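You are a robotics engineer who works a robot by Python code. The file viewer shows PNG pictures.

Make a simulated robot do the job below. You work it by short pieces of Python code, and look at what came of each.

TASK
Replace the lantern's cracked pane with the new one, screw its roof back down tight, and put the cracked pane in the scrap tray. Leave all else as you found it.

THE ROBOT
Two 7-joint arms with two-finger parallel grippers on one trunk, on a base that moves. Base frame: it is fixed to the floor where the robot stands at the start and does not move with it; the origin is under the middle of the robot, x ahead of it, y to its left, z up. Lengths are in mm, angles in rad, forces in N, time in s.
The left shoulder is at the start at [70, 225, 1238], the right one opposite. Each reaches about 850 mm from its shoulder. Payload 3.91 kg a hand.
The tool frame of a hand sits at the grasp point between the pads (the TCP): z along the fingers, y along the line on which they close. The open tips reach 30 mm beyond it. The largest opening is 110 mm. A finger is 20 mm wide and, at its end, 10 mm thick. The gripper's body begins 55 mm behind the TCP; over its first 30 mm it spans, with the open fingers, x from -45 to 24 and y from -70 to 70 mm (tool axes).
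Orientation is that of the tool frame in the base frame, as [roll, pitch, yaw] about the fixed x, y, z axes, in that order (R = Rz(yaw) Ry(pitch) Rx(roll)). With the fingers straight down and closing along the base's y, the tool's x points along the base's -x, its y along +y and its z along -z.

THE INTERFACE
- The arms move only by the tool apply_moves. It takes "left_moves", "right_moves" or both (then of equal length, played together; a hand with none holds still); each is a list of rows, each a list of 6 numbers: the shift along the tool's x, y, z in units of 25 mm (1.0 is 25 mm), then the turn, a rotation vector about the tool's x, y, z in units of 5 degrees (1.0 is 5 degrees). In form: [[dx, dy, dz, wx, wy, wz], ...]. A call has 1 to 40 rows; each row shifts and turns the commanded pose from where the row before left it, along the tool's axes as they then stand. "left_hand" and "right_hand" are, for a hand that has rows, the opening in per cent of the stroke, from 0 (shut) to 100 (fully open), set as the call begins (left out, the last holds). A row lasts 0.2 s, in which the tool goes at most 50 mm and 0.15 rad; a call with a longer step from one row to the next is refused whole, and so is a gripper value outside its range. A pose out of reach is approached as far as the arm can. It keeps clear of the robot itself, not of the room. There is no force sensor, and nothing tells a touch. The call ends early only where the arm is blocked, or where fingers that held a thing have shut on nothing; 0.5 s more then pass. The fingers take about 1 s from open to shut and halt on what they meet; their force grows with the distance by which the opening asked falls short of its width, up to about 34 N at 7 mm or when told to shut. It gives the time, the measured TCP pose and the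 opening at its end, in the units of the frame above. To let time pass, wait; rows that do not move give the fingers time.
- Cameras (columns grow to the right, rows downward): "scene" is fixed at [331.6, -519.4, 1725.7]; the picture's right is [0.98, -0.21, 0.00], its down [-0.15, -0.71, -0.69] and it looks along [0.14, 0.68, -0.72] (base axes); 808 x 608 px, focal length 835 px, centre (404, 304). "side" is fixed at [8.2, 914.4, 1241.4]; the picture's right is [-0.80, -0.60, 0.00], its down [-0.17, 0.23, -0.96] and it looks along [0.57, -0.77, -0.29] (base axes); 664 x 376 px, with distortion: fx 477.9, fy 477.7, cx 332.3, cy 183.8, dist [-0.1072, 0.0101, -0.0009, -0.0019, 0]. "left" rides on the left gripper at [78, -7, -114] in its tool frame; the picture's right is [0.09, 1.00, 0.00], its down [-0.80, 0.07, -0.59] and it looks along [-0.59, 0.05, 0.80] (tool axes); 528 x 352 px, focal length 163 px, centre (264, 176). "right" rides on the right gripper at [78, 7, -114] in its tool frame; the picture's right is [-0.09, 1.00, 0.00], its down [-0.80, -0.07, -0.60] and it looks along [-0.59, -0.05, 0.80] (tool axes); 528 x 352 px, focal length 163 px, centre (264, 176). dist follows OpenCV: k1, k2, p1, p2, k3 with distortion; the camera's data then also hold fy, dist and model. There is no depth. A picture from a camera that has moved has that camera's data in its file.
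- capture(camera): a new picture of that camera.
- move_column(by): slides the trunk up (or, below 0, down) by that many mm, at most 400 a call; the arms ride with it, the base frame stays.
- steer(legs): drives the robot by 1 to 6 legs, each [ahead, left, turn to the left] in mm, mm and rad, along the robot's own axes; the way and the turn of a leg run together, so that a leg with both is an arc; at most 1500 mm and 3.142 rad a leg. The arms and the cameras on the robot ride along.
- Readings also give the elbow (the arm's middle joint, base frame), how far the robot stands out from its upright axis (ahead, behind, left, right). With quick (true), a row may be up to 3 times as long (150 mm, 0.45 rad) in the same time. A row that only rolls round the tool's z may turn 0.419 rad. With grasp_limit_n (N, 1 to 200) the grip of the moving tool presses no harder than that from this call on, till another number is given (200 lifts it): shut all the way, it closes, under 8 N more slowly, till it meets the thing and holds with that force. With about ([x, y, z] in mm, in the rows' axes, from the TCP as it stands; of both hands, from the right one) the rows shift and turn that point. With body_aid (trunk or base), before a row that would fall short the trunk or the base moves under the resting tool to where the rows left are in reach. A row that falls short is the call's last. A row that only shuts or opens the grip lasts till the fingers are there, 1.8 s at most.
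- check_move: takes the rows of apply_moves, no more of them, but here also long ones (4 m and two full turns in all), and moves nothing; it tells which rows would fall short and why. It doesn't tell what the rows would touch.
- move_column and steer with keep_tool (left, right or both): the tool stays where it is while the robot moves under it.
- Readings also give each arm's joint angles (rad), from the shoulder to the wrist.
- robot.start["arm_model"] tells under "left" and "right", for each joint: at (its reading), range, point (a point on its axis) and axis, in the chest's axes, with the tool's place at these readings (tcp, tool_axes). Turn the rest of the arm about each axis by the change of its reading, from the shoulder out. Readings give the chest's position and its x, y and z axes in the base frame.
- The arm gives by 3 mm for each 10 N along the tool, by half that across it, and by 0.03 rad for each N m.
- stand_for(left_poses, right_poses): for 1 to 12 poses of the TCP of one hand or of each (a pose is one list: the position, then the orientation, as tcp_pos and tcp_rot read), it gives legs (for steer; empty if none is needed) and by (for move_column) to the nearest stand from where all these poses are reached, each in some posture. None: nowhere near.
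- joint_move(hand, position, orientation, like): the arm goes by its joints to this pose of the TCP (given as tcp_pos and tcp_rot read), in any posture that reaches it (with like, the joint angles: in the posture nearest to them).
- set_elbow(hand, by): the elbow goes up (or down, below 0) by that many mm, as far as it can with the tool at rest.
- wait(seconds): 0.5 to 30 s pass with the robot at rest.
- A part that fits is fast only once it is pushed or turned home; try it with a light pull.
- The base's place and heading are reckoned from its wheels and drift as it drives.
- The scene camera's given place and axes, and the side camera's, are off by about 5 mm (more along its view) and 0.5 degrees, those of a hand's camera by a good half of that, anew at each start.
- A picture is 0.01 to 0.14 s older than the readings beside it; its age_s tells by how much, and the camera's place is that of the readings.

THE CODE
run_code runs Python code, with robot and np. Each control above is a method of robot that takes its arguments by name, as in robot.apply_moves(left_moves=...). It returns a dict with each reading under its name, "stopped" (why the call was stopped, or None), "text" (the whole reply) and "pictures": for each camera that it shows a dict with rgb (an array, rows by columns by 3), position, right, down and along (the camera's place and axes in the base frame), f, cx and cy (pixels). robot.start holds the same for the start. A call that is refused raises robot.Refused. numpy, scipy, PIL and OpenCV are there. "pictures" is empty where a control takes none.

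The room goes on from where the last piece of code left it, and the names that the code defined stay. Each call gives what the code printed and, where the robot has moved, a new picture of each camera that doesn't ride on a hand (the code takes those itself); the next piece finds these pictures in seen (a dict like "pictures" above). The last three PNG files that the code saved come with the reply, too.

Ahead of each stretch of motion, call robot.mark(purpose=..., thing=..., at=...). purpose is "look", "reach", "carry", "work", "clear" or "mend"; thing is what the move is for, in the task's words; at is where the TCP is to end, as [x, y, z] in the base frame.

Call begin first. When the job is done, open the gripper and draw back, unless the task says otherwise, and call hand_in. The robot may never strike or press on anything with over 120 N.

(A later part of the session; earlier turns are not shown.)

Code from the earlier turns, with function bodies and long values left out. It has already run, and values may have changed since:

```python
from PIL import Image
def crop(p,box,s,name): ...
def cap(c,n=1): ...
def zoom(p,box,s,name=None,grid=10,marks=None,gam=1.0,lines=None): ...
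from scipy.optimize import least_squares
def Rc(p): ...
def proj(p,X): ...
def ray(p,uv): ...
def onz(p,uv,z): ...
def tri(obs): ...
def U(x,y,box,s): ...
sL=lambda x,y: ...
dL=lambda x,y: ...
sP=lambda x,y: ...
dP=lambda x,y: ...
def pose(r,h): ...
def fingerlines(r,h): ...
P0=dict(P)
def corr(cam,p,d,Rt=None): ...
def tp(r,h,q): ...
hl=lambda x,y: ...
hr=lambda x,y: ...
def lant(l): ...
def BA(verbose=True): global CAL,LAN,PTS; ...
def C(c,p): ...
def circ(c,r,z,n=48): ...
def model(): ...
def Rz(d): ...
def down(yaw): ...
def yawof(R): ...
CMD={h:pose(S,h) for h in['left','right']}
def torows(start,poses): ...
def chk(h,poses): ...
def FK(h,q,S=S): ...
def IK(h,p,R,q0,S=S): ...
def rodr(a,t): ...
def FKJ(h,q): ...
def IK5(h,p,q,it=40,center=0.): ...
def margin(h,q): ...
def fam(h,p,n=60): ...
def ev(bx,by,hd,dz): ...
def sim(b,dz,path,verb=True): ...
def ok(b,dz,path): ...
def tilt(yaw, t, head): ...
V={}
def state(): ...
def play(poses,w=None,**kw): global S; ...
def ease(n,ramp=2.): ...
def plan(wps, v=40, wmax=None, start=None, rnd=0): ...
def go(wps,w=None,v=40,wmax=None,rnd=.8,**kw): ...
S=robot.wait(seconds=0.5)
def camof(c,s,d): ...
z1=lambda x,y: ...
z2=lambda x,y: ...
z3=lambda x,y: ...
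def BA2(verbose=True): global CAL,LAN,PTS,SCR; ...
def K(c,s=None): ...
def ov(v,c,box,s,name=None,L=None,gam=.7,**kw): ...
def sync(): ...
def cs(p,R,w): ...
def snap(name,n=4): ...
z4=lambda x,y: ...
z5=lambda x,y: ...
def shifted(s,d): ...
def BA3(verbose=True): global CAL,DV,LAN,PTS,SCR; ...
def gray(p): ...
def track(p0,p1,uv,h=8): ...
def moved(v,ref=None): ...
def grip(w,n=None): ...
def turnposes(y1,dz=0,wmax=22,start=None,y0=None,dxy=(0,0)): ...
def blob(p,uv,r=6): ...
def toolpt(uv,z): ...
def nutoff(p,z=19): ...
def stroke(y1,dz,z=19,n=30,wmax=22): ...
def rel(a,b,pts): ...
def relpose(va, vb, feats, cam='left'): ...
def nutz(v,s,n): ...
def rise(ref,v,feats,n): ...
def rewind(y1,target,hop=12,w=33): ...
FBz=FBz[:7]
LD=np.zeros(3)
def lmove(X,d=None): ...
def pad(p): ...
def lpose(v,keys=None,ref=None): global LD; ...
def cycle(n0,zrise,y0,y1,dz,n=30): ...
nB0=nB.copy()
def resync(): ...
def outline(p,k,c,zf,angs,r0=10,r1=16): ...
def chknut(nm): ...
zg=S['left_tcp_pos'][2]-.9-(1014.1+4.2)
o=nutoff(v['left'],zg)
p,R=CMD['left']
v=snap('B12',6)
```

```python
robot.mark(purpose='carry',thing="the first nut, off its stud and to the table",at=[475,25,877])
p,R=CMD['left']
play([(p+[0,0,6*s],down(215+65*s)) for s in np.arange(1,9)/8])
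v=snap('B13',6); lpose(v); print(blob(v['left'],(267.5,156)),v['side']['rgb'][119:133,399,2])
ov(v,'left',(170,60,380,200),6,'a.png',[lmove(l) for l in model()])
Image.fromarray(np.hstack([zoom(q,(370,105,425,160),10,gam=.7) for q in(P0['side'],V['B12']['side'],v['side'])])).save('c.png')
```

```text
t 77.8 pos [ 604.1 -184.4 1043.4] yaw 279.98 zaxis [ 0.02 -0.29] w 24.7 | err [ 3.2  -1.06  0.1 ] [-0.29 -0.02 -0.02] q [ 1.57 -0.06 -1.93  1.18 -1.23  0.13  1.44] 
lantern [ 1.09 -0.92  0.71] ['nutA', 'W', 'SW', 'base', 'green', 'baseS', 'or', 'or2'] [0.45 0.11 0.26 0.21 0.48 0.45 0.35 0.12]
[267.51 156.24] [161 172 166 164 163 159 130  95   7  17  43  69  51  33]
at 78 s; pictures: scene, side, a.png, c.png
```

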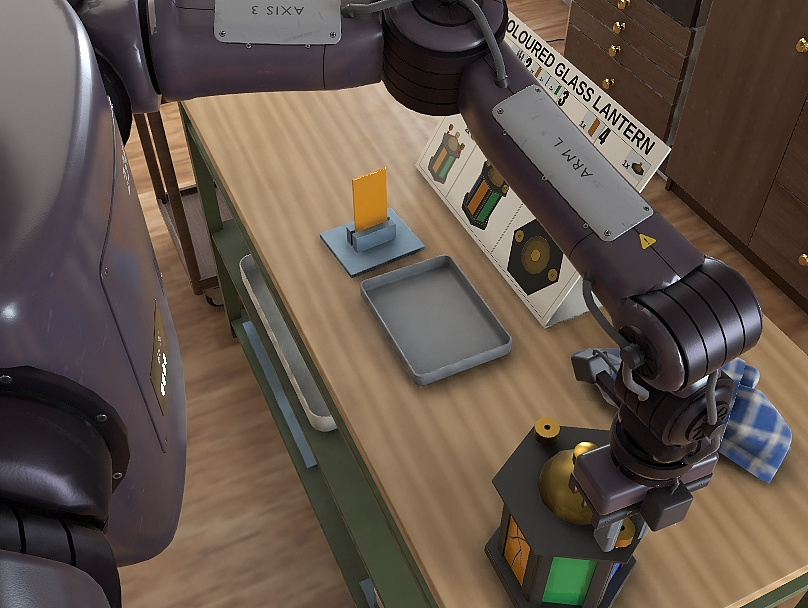

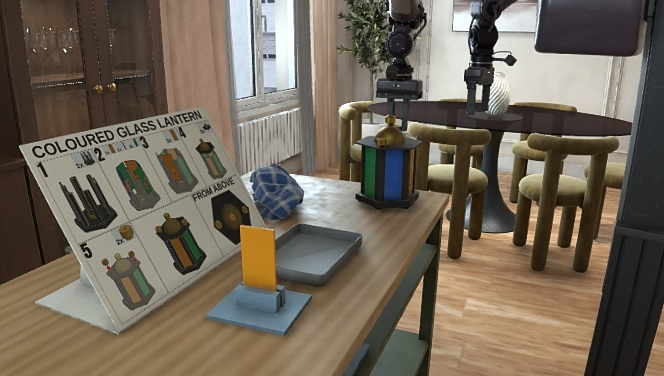

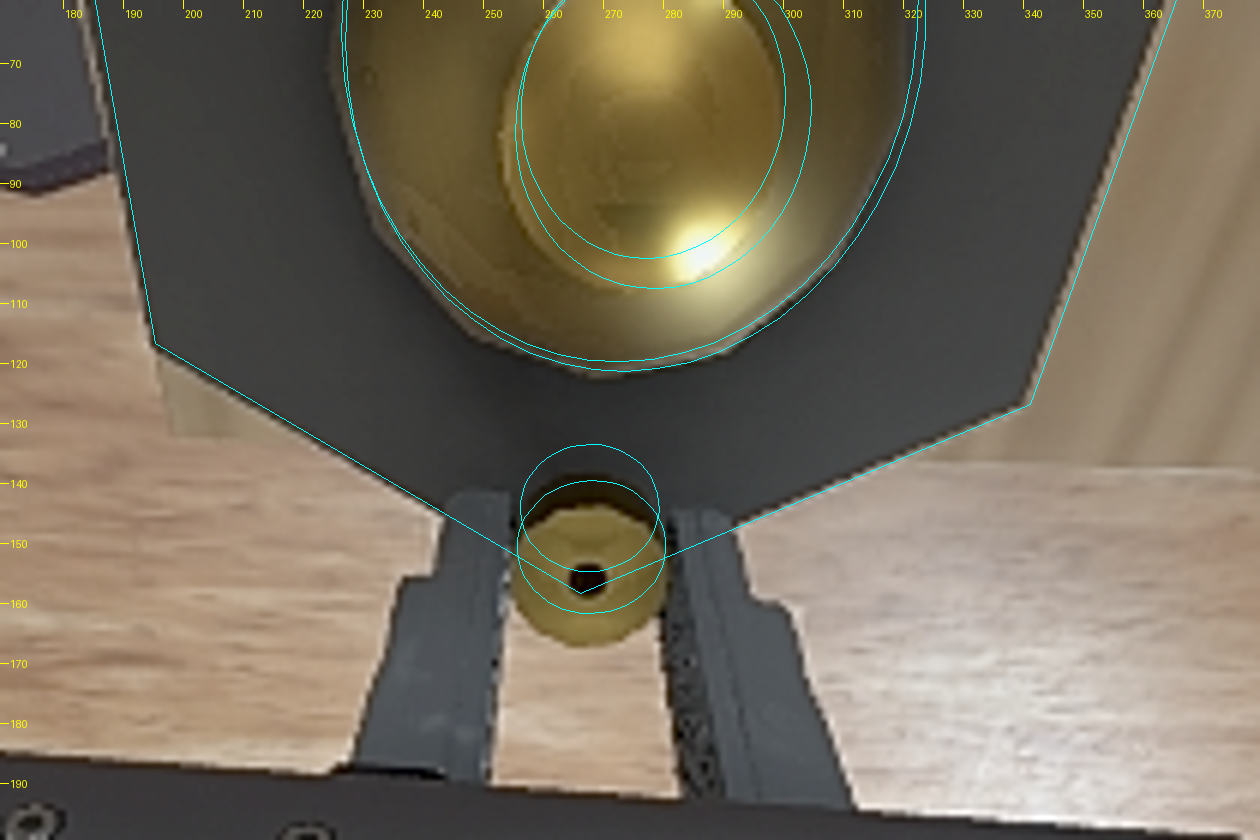

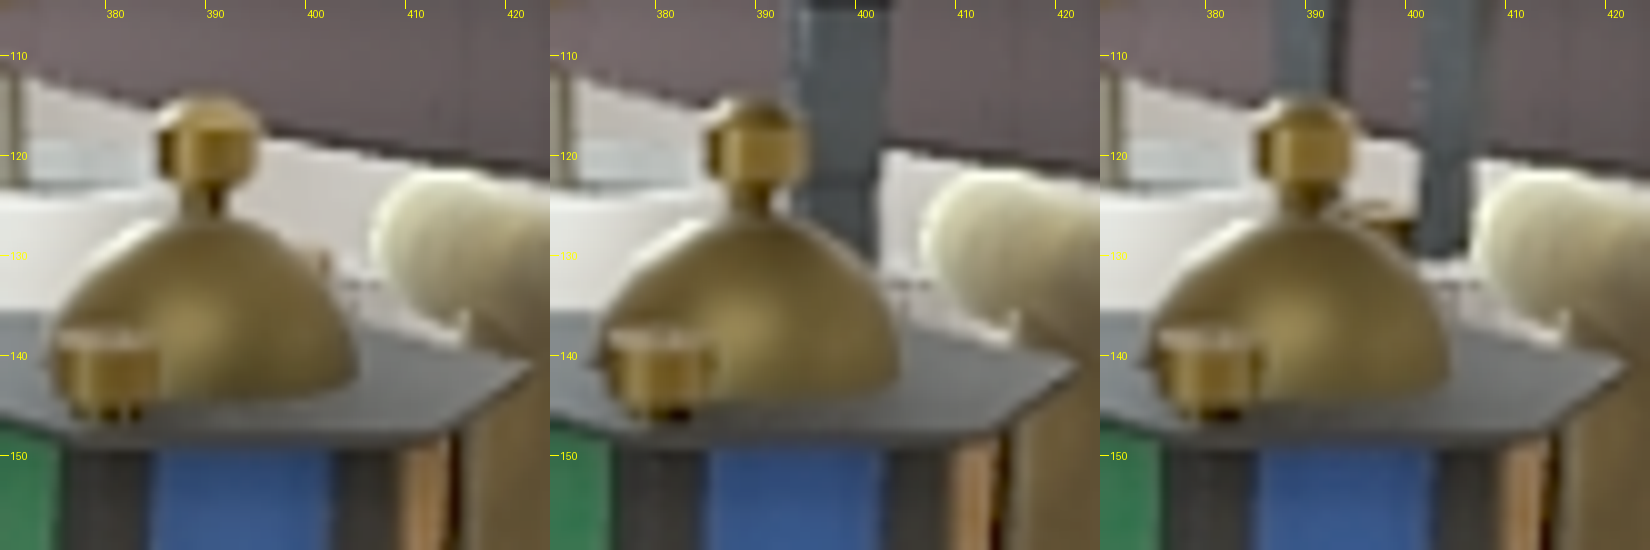

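```python
p,R=CMD['left']
play([(p+[0,0,z],down(y)) for z,y in zip([.8,1.7,2.7,4,5.5,7],np.linspace(280,325,7)[1:])])
v=chknut('B14')
ov(v,'left',(170,60,380,200),6,'a.png',[lmove(l) for l in model()])
ks=K('side')
for nm,uv in[('baseN top',dL(303,958)),('baseN bot',dL(303,1020)),('footN',dL(330,1046))]:
    X=PTS['roofN'] if nm!='footN' else PTS['roofN']+[0,-3,0]
    print(nm,least_squares(lambda z:proj(ks,[X[0],X[1],z[0]])[1]-uv[1],[850]).x)
for nm,k,uv in[('baseA','scene',sP(79,656)),('baseB','scene',sP(337,986)),('baseA','side',dP(540,725))]:
    X=PTS[nm]; print(nm,X,least_squares(lambda z:proj(K(k),[X[0],X[1],z[0]])[1]-uv[1],[850]).x)
```

```text
t 79.4 pos [ 603.  -183.6 1051.1] yaw 324.67 zaxis [-0.13  0.12] w 24.7 | err [ 2.1  -0.26  0.8 ] [ 0.12  0.13 -0.33] q [ 1.59 -0.07 -1.94  1.19 -1.23  0.15  2.23] 
lantern [ 1.15 -1.05  0.62] ['W', 'SW', 'base', 'green', 'baseS', 'or', 'or2'] [0.24 0.36 0.3  0.5  0.33 0.34 0.15]
hand shift [-0.05 -0.53 16.72] [ 0.44 -0.58 -0.86] 6 0.82 nut rise 15.85
rise 16.60446420161429 [267.52 156.24] [159 111  52  15   7   7   7   9  46  64  48  34]
baseN top [863.3]
baseN bot [847.21]
footN [839.55]
baseA [399.81 491.08 843.27] [837.26]
baseB [434.95 386.23 844.04] [838.05]
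baseA [399.81 491.08 843.27] [837.96]
at 79 s; pictures: scene, side, a.png
```

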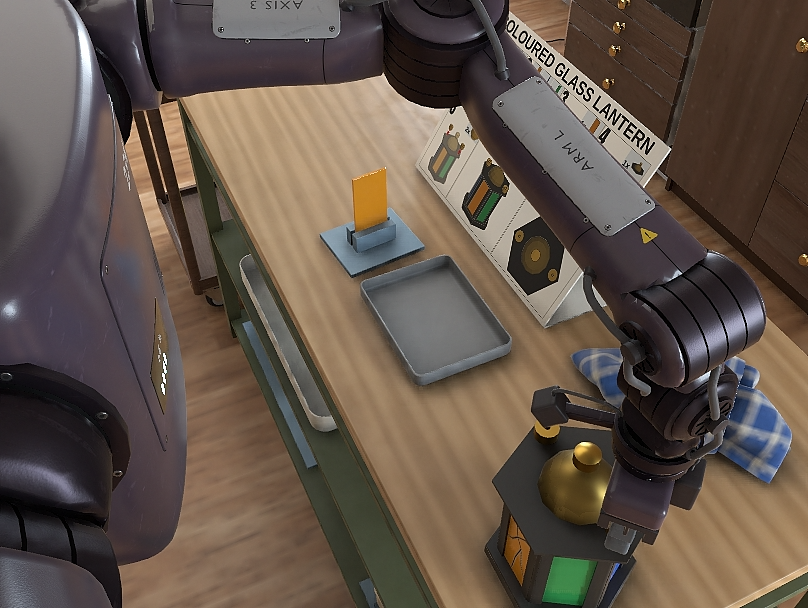

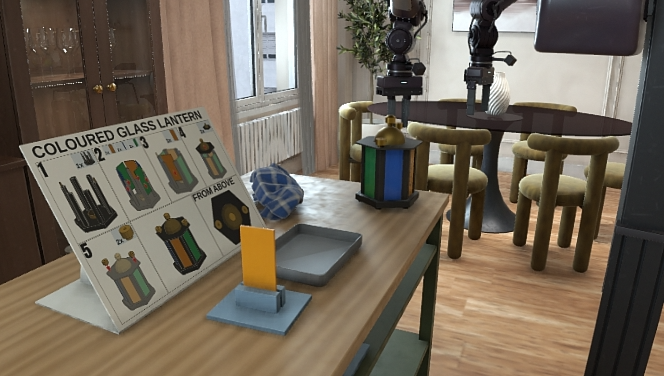

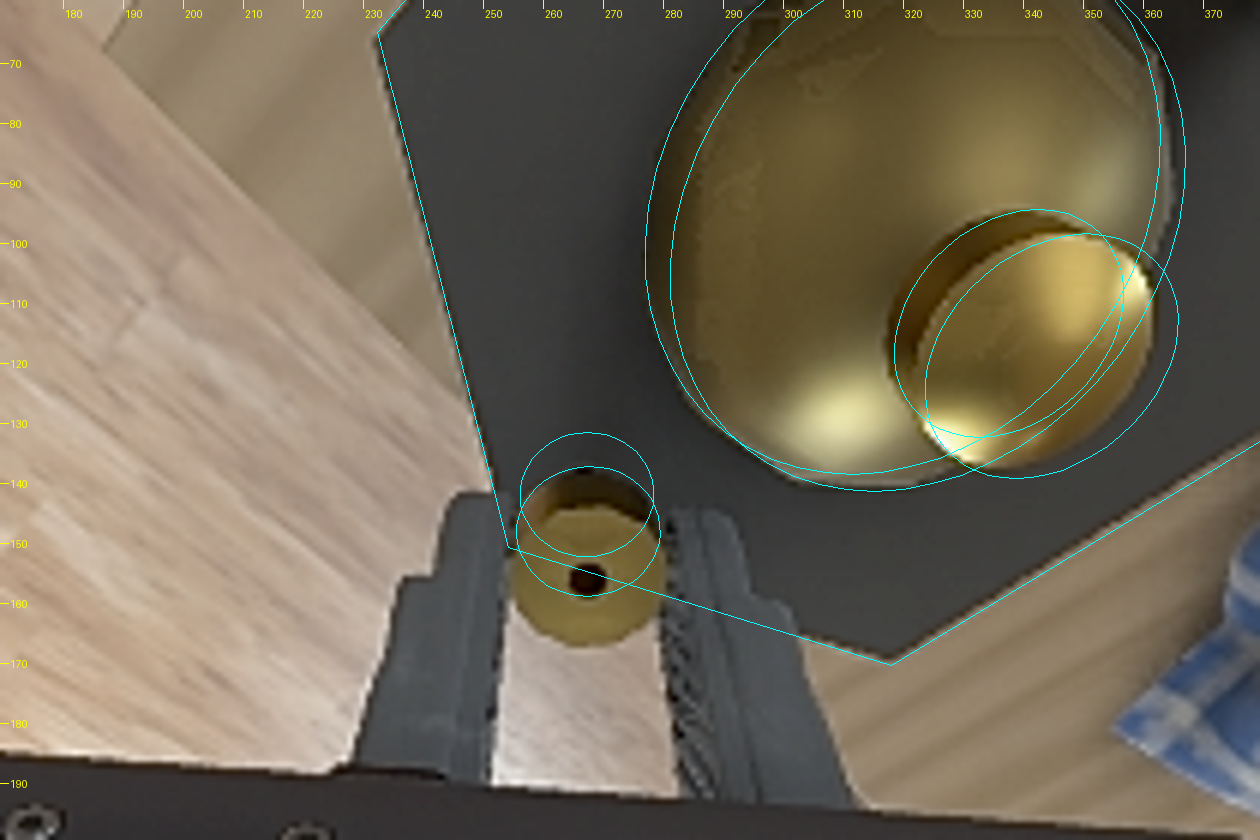

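```python
p,R=CMD['left']
wps=[(p+[0,0,25],325,15),([520,-160,1085],325),([476,10,1060],325),([475,25,900],325),([475,25,882],325,10)]
ps=plan(wps,rnd=.8); print(len(ps)); r=chk('left',ps)
if 'every' in r['text']:
    play(ps); v=snap('Bput',6); lpose(v); print(blob(v['left'],(267.5,156)))
    ov(v,'scene',(480,400,680,608),6,'a.png')
    u=proj(K('side'),[475,25,850]).astype(int)
    ov(v,'side',(u[0]-25,u[1]-30,u[0]+25,u[1]+20),16,'b.png',[circ([475,25],7,839)])
    ov(v,'left',(200,100,340,200),7,'c.png')
```

```text
16
every row is in reach
t 83.1 pos [478.   28.3 884.4] yaw 325.07 zaxis [-0.04 -0.15] w 24.7 | err [3.  3.3 2.4] [-0.15  0.04  0.07] q [ 1.32  0.56 -2.18  1.71 -0.85 -0.3   2.05] 
lantern [ 1.1  -0.81  0.74] ['nutA', 'W', 'SW', 'base', 'green', 'baseS', 'or', 'or2'] [0.44 0.16 0.24 0.11 0.46 0.31 0.51 0.29]
[267.47 156.3 ]
at 83 s; pictures: scene, side, a.png, b.png, c.png
```

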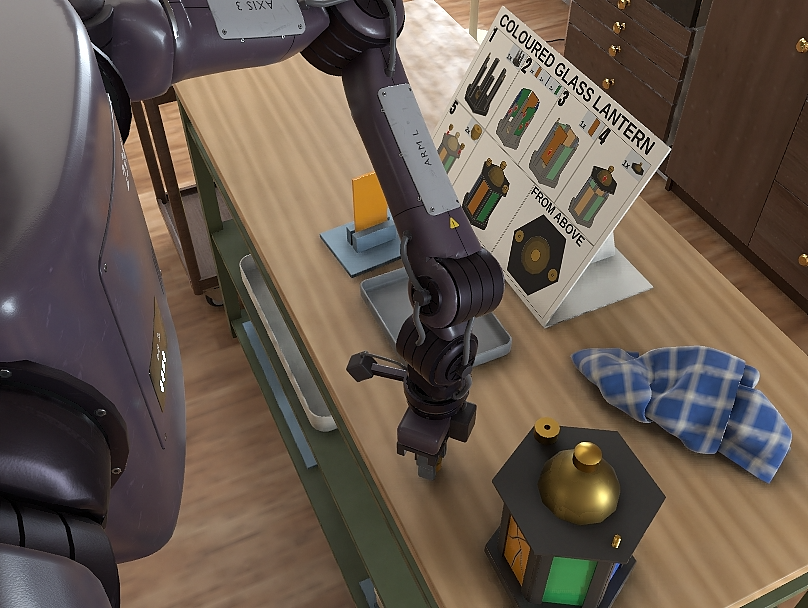

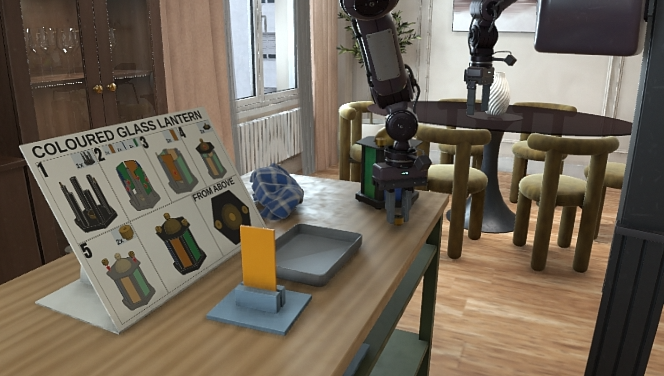

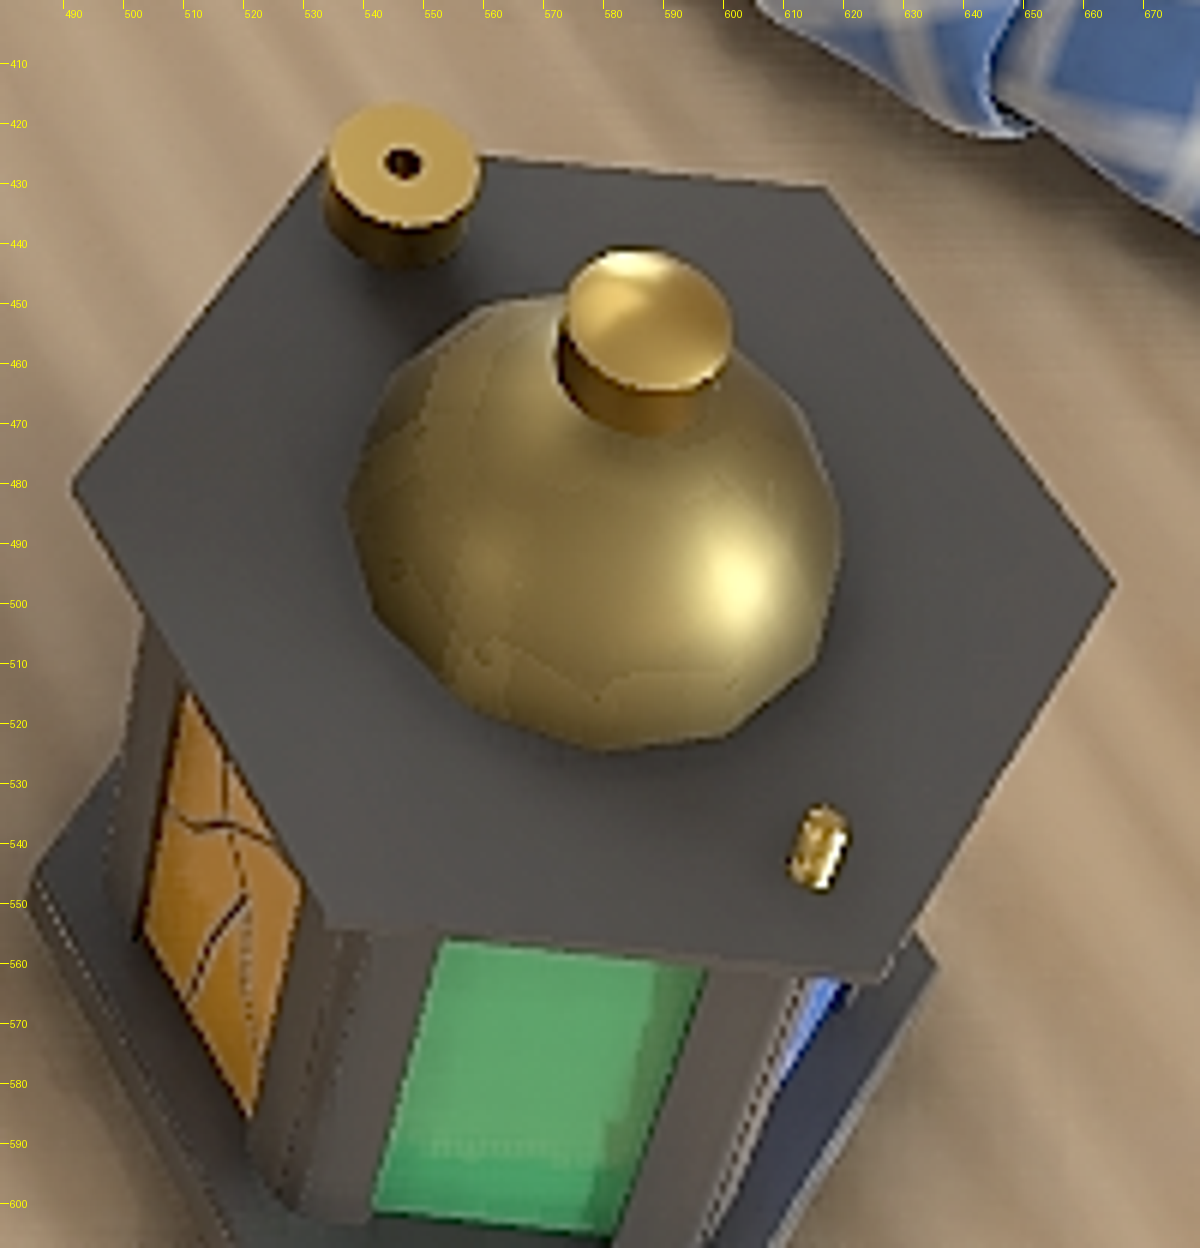

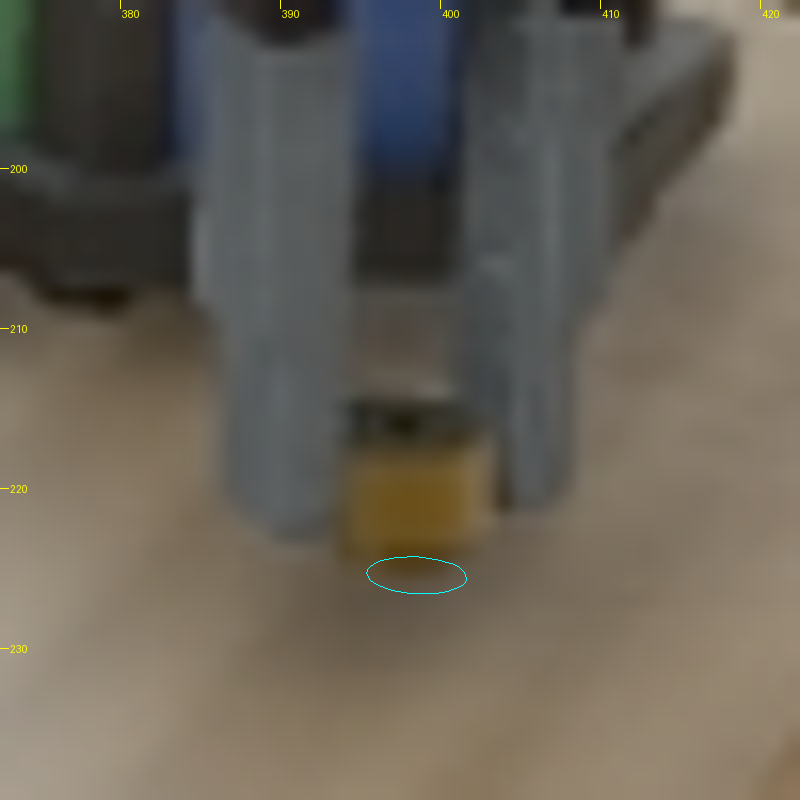

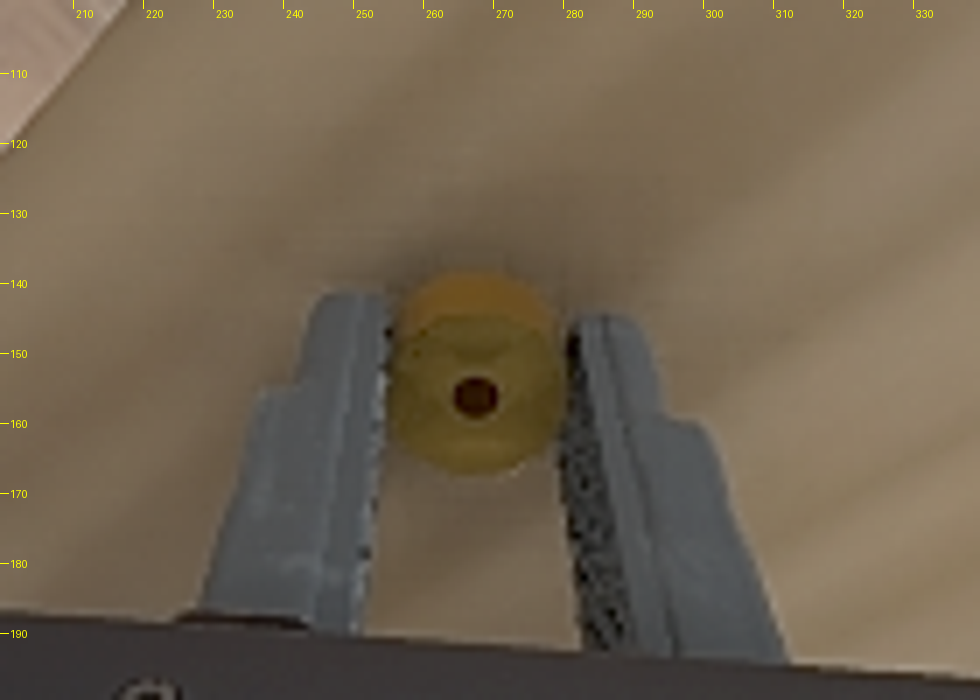

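```python
p,R=CMD['left']
play([(p+[0,0,-z],R) for z in(2.5,5,7,7)])
v=snap('Bput2',4); print(blob(v['left'],(267.5,156)))
print(track(V['Bput']['scene'],v['scene'],(400,450)),track(V['Bput']['scene'],v['scene'],(466,437)),proj(K('scene'),[475,25,930])-proj(K('scene'),[475,25,937]))
```

```text
t 84.0 pos [477.8  26.6 876.7] yaw 325.07 zaxis [-0.13 -0.09] w 24.7 | err [2.8 1.6 1.7] [-0.09  0.13  0.07] q [ 1.31  0.55 -2.18  1.68 -0.84 -0.3   2.05] 
[267.5  156.28]
[0.17 5.16 0.97] [-0.14  5.17  0.99] [-0.13  3.53]
at 84 s; pictures: scene, side
```

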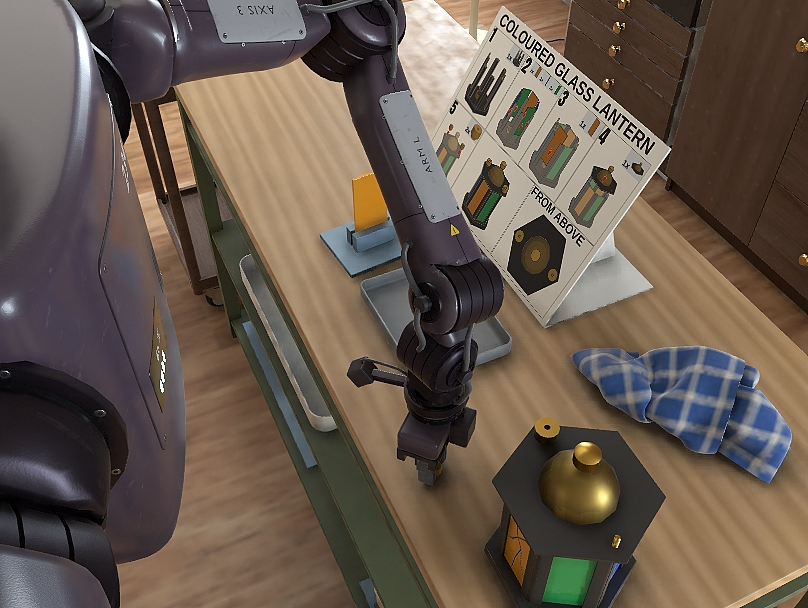

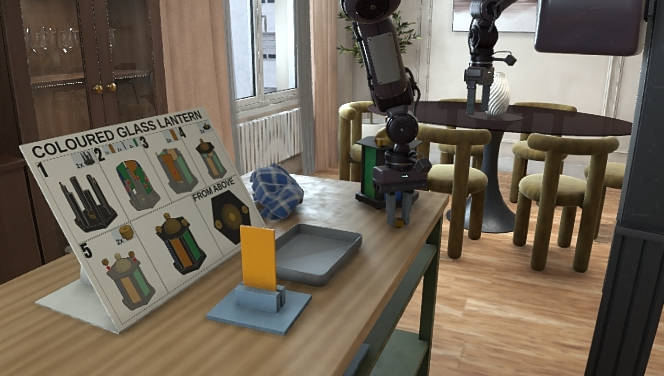

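```python
p,R=CMD['left']
play([(p+[0,0,-z],R) for z in(1.5,3,3)])
v=snap('Bput3',4); print(blob(v['left'],(267.5,156)))
print(track(V['Bput2']['scene'],v['scene'],(400,455)),track(V['Bput2']['scene'],v['scene'],(466,442)))
```

```text
t 84.7 pos [477.8  26.5 876.6] yaw 325.13 zaxis [-0.04  0.14] w 24.7 | err [2.8 1.5 4.6] [0.14 0.04 0.13] q [ 1.3   0.54 -2.18  1.68 -0.84 -0.3   2.05] 
[267.48 156.29]
[0.08 0.47 0.98] [0.07 0.36 0.99]
at 85 s; pictures: scene, side
```

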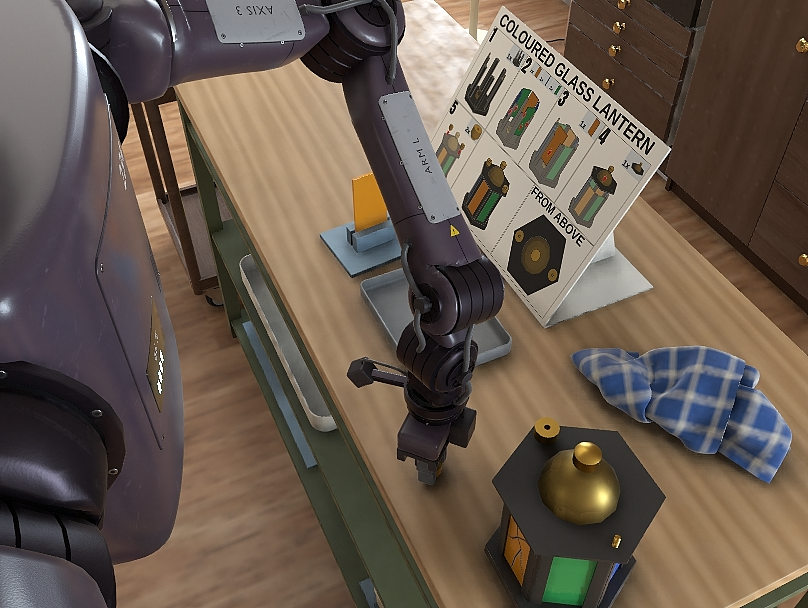

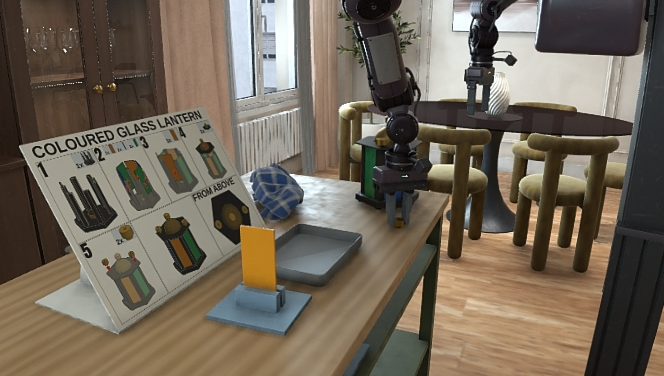

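```python
def yplan(wps,v=40,wd=17,rnd=.8,y0=None):
    # wps: (pos, unwrapped yaw[, speed]); vertical hand
    p,R=CMD['left']; y0=yawof(R)%360 if y0 is None else y0
    X=np.array([np.r_[p,y0]]+[np.r_[np.array(a[0],float),a[1]] for a in wps]); vs=[a[2] if len(a)>2 else v for a in wps]
    T=np.r_[0,np.cumsum([max(np.linalg.norm(d[:3])/vv,abs(d[3])/wd,1e-3) for d,vv in zip(np.diff(X,axis=0),vs)])]
    n=int(np.ceil(T[-1]+1.5)); out=[]
    for t in np.clip(ease(n,1.5)*T[-1],0,T[-1]):
        h=min(rnd,t,T[-1]-t); tt=t+np.linspace(-h,h,9); x=np.array([np.interp(tt,T,X[:,k]).mean() for k in range(4)]); out.append((x[:3],down(x[3])))
    return out
putB=np.array([475,25,875.])
robot.mark(purpose='clear',thing="the first nut, on the table",at=[475,25,910])
play([(CMD['left'][0]+[0,0,2.5],CMD['left'][1])]*3,35)
v=snap('Bput4',2); print(nutoff(v['left']))
nA0=PTS['nutA']+[.2,-.4,0]; nA=lmove(nA0); print(nA)
robot.mark(purpose='reach',thing="the second nut on the lantern's roof",at=list(nA+[0,0,19]))
ps=yplan([([475,25,910],320,20),([478,22,1055],220),([520,-10,1075],150),(nA+[0,0,58],65),(nA+[0,0,38],50,15)]); ps+=[ps[-1]]
r=chk('left',ps)
if 'every' in r['text']:
    play(ps,quick=True); v=snap('A1',4); lpose(v)
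    ov(v,'left',(170,40,380,200),6,'a.png',[lmove(l) for l in model()])
    uv=proj(K('left',S),nA); uv=blob(v['left'],blob(v['left'],uv,7)); print(toolpt(uv,S['left_tcp_pos'][2]-.9-1014.1))
```

```text
t 85.9 pos [477.5  24.5 875.6] yaw 325.07 zaxis [0.34 0.08] w 34.7 | err [ 2.5 -0.5  1.1] [ 0.08 -0.34  0.07] q [ 1.3   0.54 -2.18  1.68 -0.84 -0.32  2.05] 
[-0.39  0.92 19.  ]
[ 576.27  -53.39 1014.1 ]
every row is in reach
t 90.4 pos [ 577.9  -55.5 1054.3] yaw 50.05 zaxis [ 0.03 -0.02] w 34.7 | err [ 1.63 -2.11  2.2 ] [-0.02 -0.03  0.05] q [ 1.85  0.26 -2.24  1.68 -0.95  0.21 -2.45] 
lantern [ 1.07 -0.84  0.77] ['nutA', 'W', 'SW', 'base', 'green', 'baseS', 'or', 'or2'] [0.38 0.09 0.24 0.17 0.44 0.38 0.4  0.19]
[ 0.49  1.46 39.3 ]
at 90 s; pictures: scene, side, a.png
```

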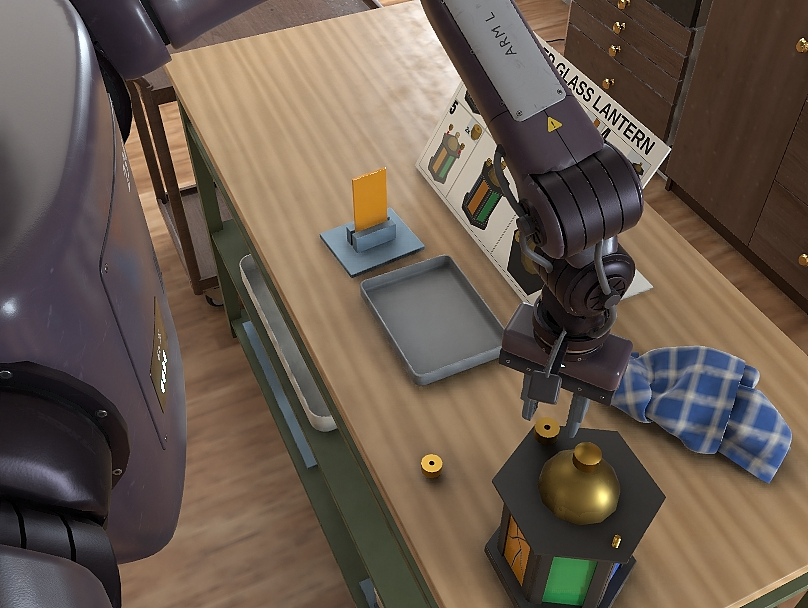

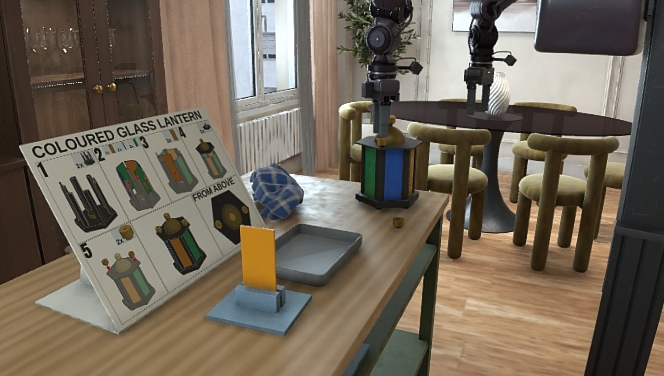

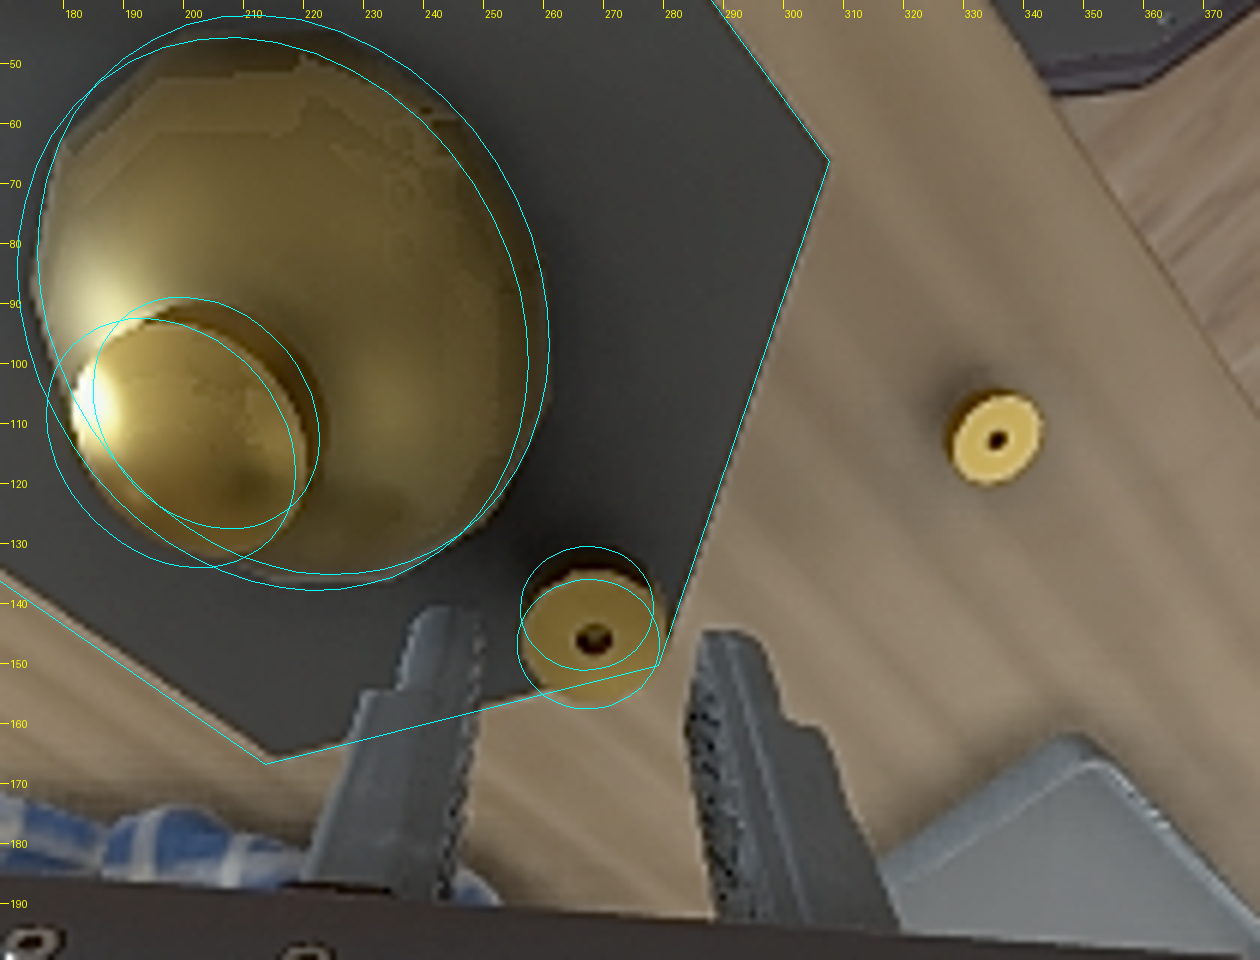

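```python
OFF=[]  # measured place of the nut in my command frame, less the model's
def measure(n0,zr):
    v=snap('tmp',2); lpose(v); zg=S['left_tcp_pos'][2]-.9-(n0[2]+zr); o=nutoff(v['left'],zg); p,R=CMD['left']
    w=p+R@np.array([o[0],o[1],0]); OFF.append(np.r_[(w-lmove(n0))[:2],0]); print('nut in tool',o,'off',OFF[-1]); assert np.abs(o[:2]).max()<4.5
    return o,w
def centre(n0): return lmove(n0)+np.mean(OFF[-5:],0)
def dostroke(n0,zr,y1,extra=0.,n=200,wmax=22):
    o,w=measure(n0,zr); p,R=CMD['left']
    if np.hypot(*o[:2])>2.2 or o[2]>21: play([(p+(w-p)*.8-[0,0,max(0,o[2]-19)],R)]*2)
    dxy=centre(n0)-CMD['left'][0]; dxy[2]=0; dxy*=min(1,1.5/max(1e-6,np.linalg.norm(dxy)))
    y0=yawof(R)%360; d=(y1-y0)/360
    play([CMD['left']]+turnposes(y1,d+extra,wmax,dxy=dxy),0,grasp_limit_n=n)
    return zr+d
OFF.append(np.array([-1.3,.2,0]))
go([(centre(nA0)+[0,0,17.5],50)],w=32,v=10)
robot.mark(purpose='work',thing="unscrew the second nut of the lantern's roof",at=list(nA+[0,0,22]))
zr=dostroke(nA0,0,335,wmax=18)
v=snap('A2',4); lpose(v)
assert abs(LD[2])<4
for y0,y1 in((45,335),(40,335)):
    rewind(y0,centre(nA0)+[0,0,17.5+zr],hop=10); zr=dostroke(nA0,zr,y1)
v=snap('A3',4); lpose(v); print(zr)
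Image.fromarray(np.hstack([ov(V[k],'left',(170,60,350,200),5,None) for k in('A2','A3')])).save('a.png')
Image.fromarray(np.hstack([zoom(q,(360,115,405,160),10,gam=.7) for q in(V['A1']['side'],V['A2']['side'],v['side'])])).save('c.png')
```

```text
t 91.4 pos [ 577.9  -53.3 1034.6] yaw 50.05 zaxis [-0.03  0.02] w 31.9 | err [ 3.   -0.07  3.  ] [0.02 0.03 0.05] q [ 1.81  0.24 -2.27  1.65 -0.92  0.18 -2.46] 
lantern [ 1.07 -0.84  0.78] ['nutA', 'W', 'SW', 'base', 'green', 'baseS', 'or', 'or2'] [0.37 0.07 0.26 0.17 0.45 0.38 0.39 0.18]
nut in tool [-0.03  0.03 19.6 ] off [-1.3   0.25  0.  ]
t 96.1 pos [ 577.4  -54.7 1035.2] yaw 335.04 zaxis [ 0.25 -0.15] w 25.0 | err [ 2.5  -1.49  2.81] [-0.15 -0.25  0.04] q [ 1.47  0.39 -1.79  1.57 -1.3  -0.1   2.3 ] 
lantern [ 1.13 -0.91  0.74] ['W', 'SW', 'base', 'green', 'baseS', 'or', 'or2'] [0.2  0.27 0.21 0.44 0.27 0.34 0.06]
t 100.5 pos [ 577.9  -53.5 1032.5] yaw 45.07 zaxis [0.15 0.02] w 33.3 | err [ 2.9  -0.23  0.11] [ 0.02 -0.15  0.07] q [ 1.83  0.22 -2.31  1.66 -0.88  0.2  -2.52] 
lantern [ 1.1  -0.81  0.8 ] ['nutA', 'W', 'SW', 'base', 'green', 'baseS', 'or', 'or2'] [0.46 0.07 0.2  0.19 0.43 0.35 0.44 0.2 ]
nut in tool [ 0.95  0.14 16.71] off [-1.97 -0.44  0.  ]
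t 104.6 pos [ 579.   -53.2 1033.2] yaw 335.21 zaxis [ 0.38 -0.28] w 24.8 | err [4.32 0.2  0.  ] [-0.28 -0.38  0.21] q [ 1.51  0.39 -1.84  1.59 -1.27 -0.07  2.33] 
t 108.8 pos [ 576.4  -55.2 1036.1] yaw 39.91 zaxis [0.07 0.01] w 33.3 | err [ 1.72 -1.8   2.9 ] [ 0.01 -0.07 -0.09] q [ 1.83  0.23 -2.29  1.66 -0.9   0.2  -2.62] 
lantern [ 1.18 -0.69  0.69] ['nutA', 'W', 'SW', 'base', 'green', 'baseS', 'or', 'or2'] [0.99 0.09 0.39 0.24 0.29 0.29 0.38 0.19]
nut in tool [-0.8   0.61 19.5 ] off [-1.51  0.85  0.  ]
t 113.3 pos [ 576.7  -55.2 1036.4] yaw 335.16 zaxis [ 0.27 -0.09] w 24.9 | err [ 1.81 -2.15  2.38] [-0.09 -0.27  0.16] q [ 1.51  0.39 -1.84  1.58 -1.27 -0.07  2.32] 
lantern [ 1.2  -0.72  0.67] ['W', 'SW', 'base', 'green', 'baseS', 'or', 'or2'] [0.17 0.35 0.25 0.33 0.26 0.33 0.1 ]
2.416666666666667
at 113 s; pictures: scene, side, a.png, c.png
```

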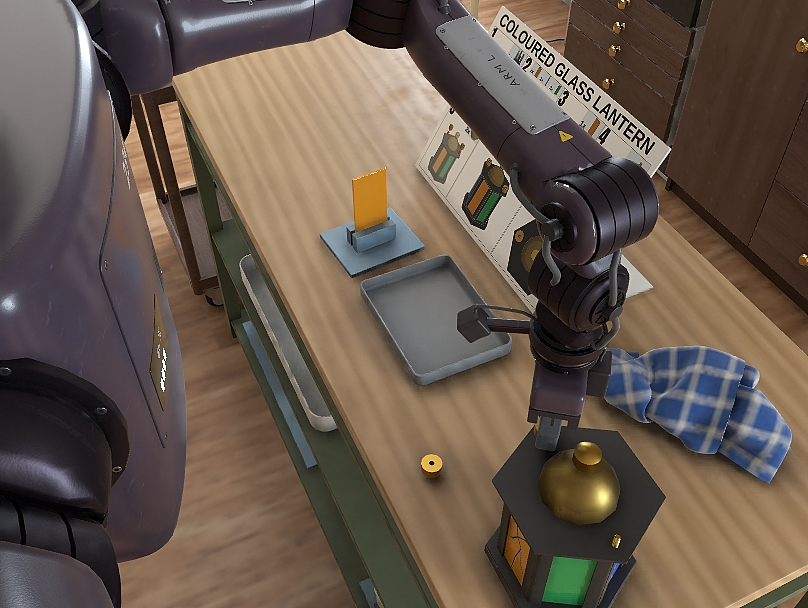

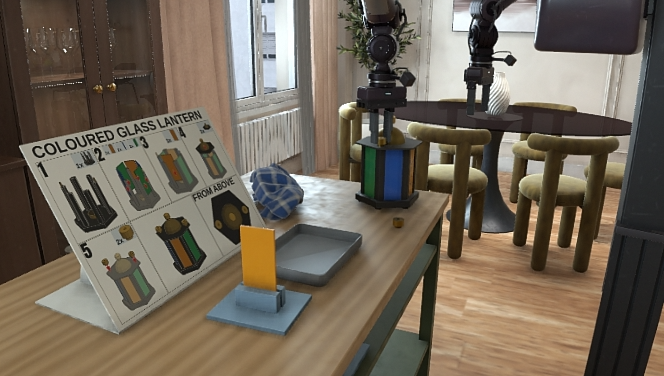

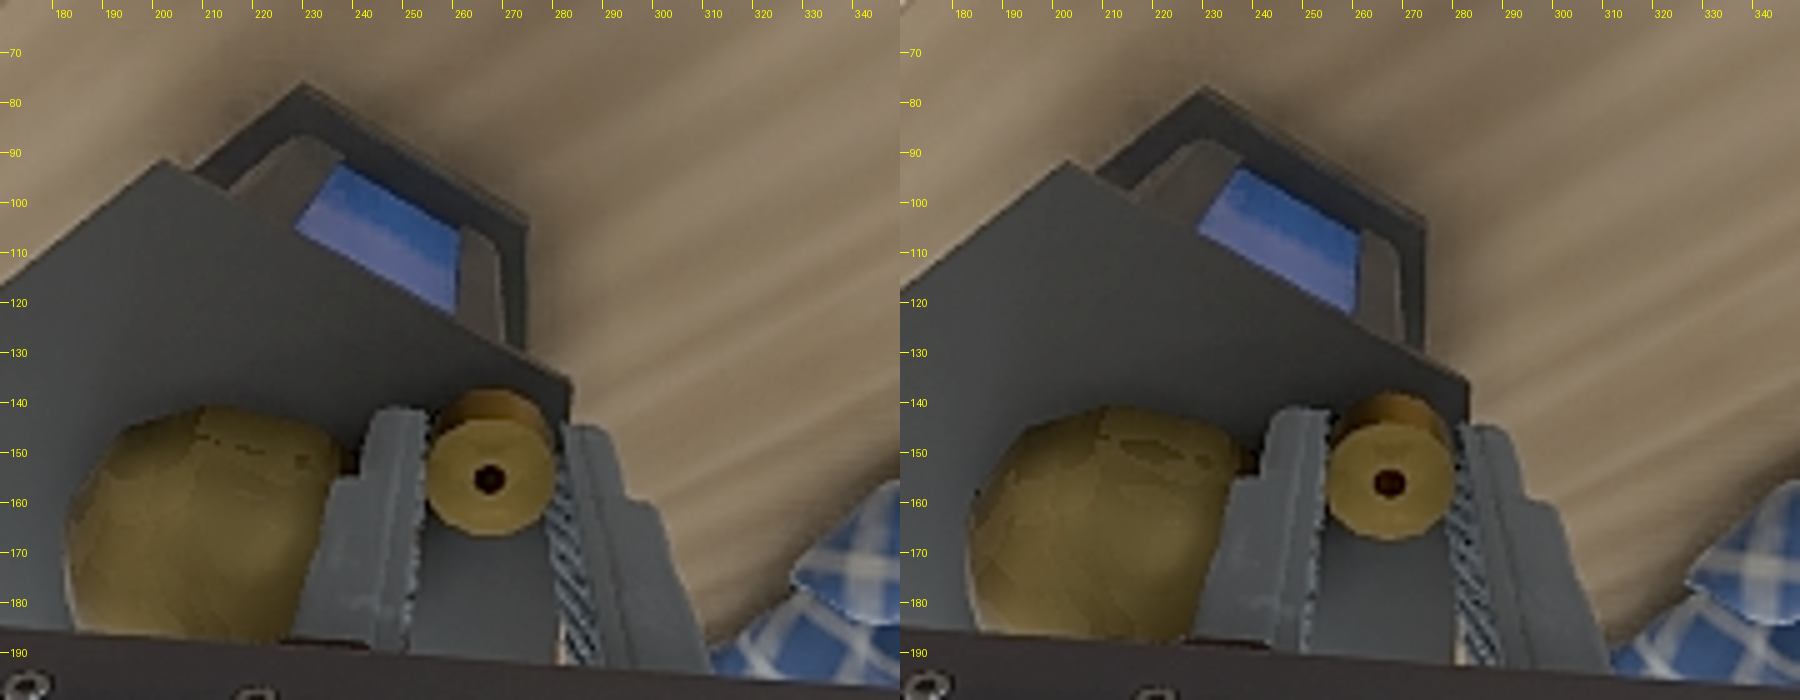

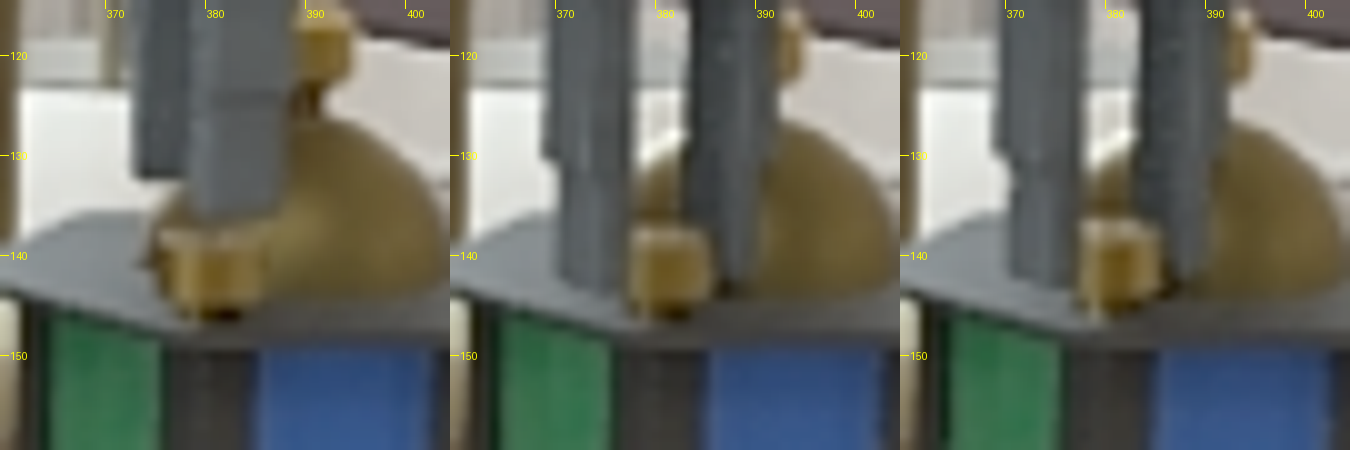

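```python
FAz=[((202,92),994),((229.5,76.5),863),((275,105),863),((237,92),864),((210,141),1000),((183,164),1000)]
print(rise(V['A2'],V['A3'],FAz,nA0)+285/360)
for y0,y1 in((40,335),(35,335)):
    rewind(y0,centre(nA0)+[0,0,17+zr],hop=9); zr=dostroke(nA0,zr,y1)
v=snap('A4',4); print(zr,rise(V['A2'],v,FAz,nA0)+285/360)
rewind(35,centre(nA0)+[0,0,16.5+zr],hop=8); zr=dostroke(nA0,zr,230,extra=1.5)
v=snap('A5',6); lpose(v); print(zr,blob(V['tmp']['left'],(267.5,156)),blob(v['left'],(267.5,156)))
ov(v,'left',(170,60,380,200),6,'a.png',[lmove(l) for l in model()])
Image.fromarray(np.hstack([ov(V[k],'scene',(510,385,590,465),9,None,[circ(lmove(PTS['nutA']),13,1014.1+4.1)]) for k in('tmp','A5')])).save('b.png')
```

```text
hand shift [-0.52  0.19  1.45] [0.16 0.17 0.13] 5 0.27 nut rise 1.94
2.7305414376127524
t 117.6 pos [ 576.2  -54.2 1036.4] yaw 39.85 zaxis [0.03 0.14] w 32.6 | err [ 1.28 -1.13  2.88] [ 0.14 -0.03 -0.15] q [ 1.84  0.23 -2.3   1.67 -0.89  0.2  -2.61] 
lantern [ 1.17 -0.67  0.71] ['nutA', 'W', 'SW', 'base', 'green', 'baseS', 'or', 'or2'] [1.5  0.14 0.37 0.21 0.36 0.32 0.37 0.12]
nut in tool [-0.88 -0.93 18.98] off [-0.18  0.04  0.  ]
t 121.7 pos [ 577.1  -54.1 1037.9] yaw 335.27 zaxis [ 0.38 -0.27] w 24.1 | err [ 1.99 -1.03  3.57] [-0.28 -0.38  0.27] q [ 1.51  0.39 -1.84  1.59 -1.27 -0.07  2.33] 
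t 125.9 pos [ 576.3  -52.6 1036.6] yaw 34.87 zaxis [-0.18  0.06] w 33.2 | err [1.19 0.47 2.27] [ 0.06  0.18 -0.13] q [ 1.86  0.21 -2.32  1.67 -0.87  0.22 -2.69] 
lantern [ 1.23 -0.51  0.83] ['nutA', 'W', 'SW', 'base', 'green', 'baseS', 'or', 'or2'] [1.91 0.1  0.28 0.25 0.31 0.11 0.37 0.17]
nut in tool [ 0.45 -0.75 18.37] off [-1.13 -0.83  0.  ]
t 129.9 pos [ 577.8  -54.  1038.3] yaw 335.27 zaxis [ 0.25 -0.01] w 24.7 | err [ 2.72 -0.86  3.13] [-0.01 -0.25  0.27] q [ 1.49  0.4  -1.81  1.59 -1.3  -0.09  2.32] 
hand shift [-0.94 -0.09  2.85] [ 0.34  0.01 -0.04] 5 0.15 nut rise 2.41
4.069444444444445 3.2064637271692313
t 134.2 pos [ 576.6  -53.8 1038. ] yaw 35.21 zaxis [-0.15  0.01] w 32.6 | err [ 1.52 -0.66  3.33] [0.01 0.15 0.21] q [ 1.84  0.23 -2.29  1.67 -0.9   0.2  -2.7 ] 
lantern [ 1.18 -0.46  0.85] ['nutA', 'W', 'SW', 'base', 'green', 'baseS', 'or', 'or2'] [2.44 0.13 0.25 0.18 0.39 0.31 0.43 0.08]
nut in tool [ 0.33  0.1  18.93] off [-1.47 -0.18  0.  ]
t 137.5 pos [ 577.3  -54.7 1040.2] yaw 230.31 zaxis [-0.1  -0.07] w 24.9 | err [ 2.32 -1.52  3.49] [-0.07  0.1   0.31] q [ 1.53  0.39 -1.85  1.6  -1.27 -0.04  0.5 ] 
lantern [ 1.32 -0.58  0.73] ['nutA', 'W', 'SW', 'base', 'green', 'baseS', 'or', 'or2'] [3.63 0.31 0.19 0.33 0.35 0.18 0.39 0.03]
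4.611111111111112 [267.57 155.98] [267.51 155.68]
at 137 s; pictures: scene, side, a.png, b.png
```

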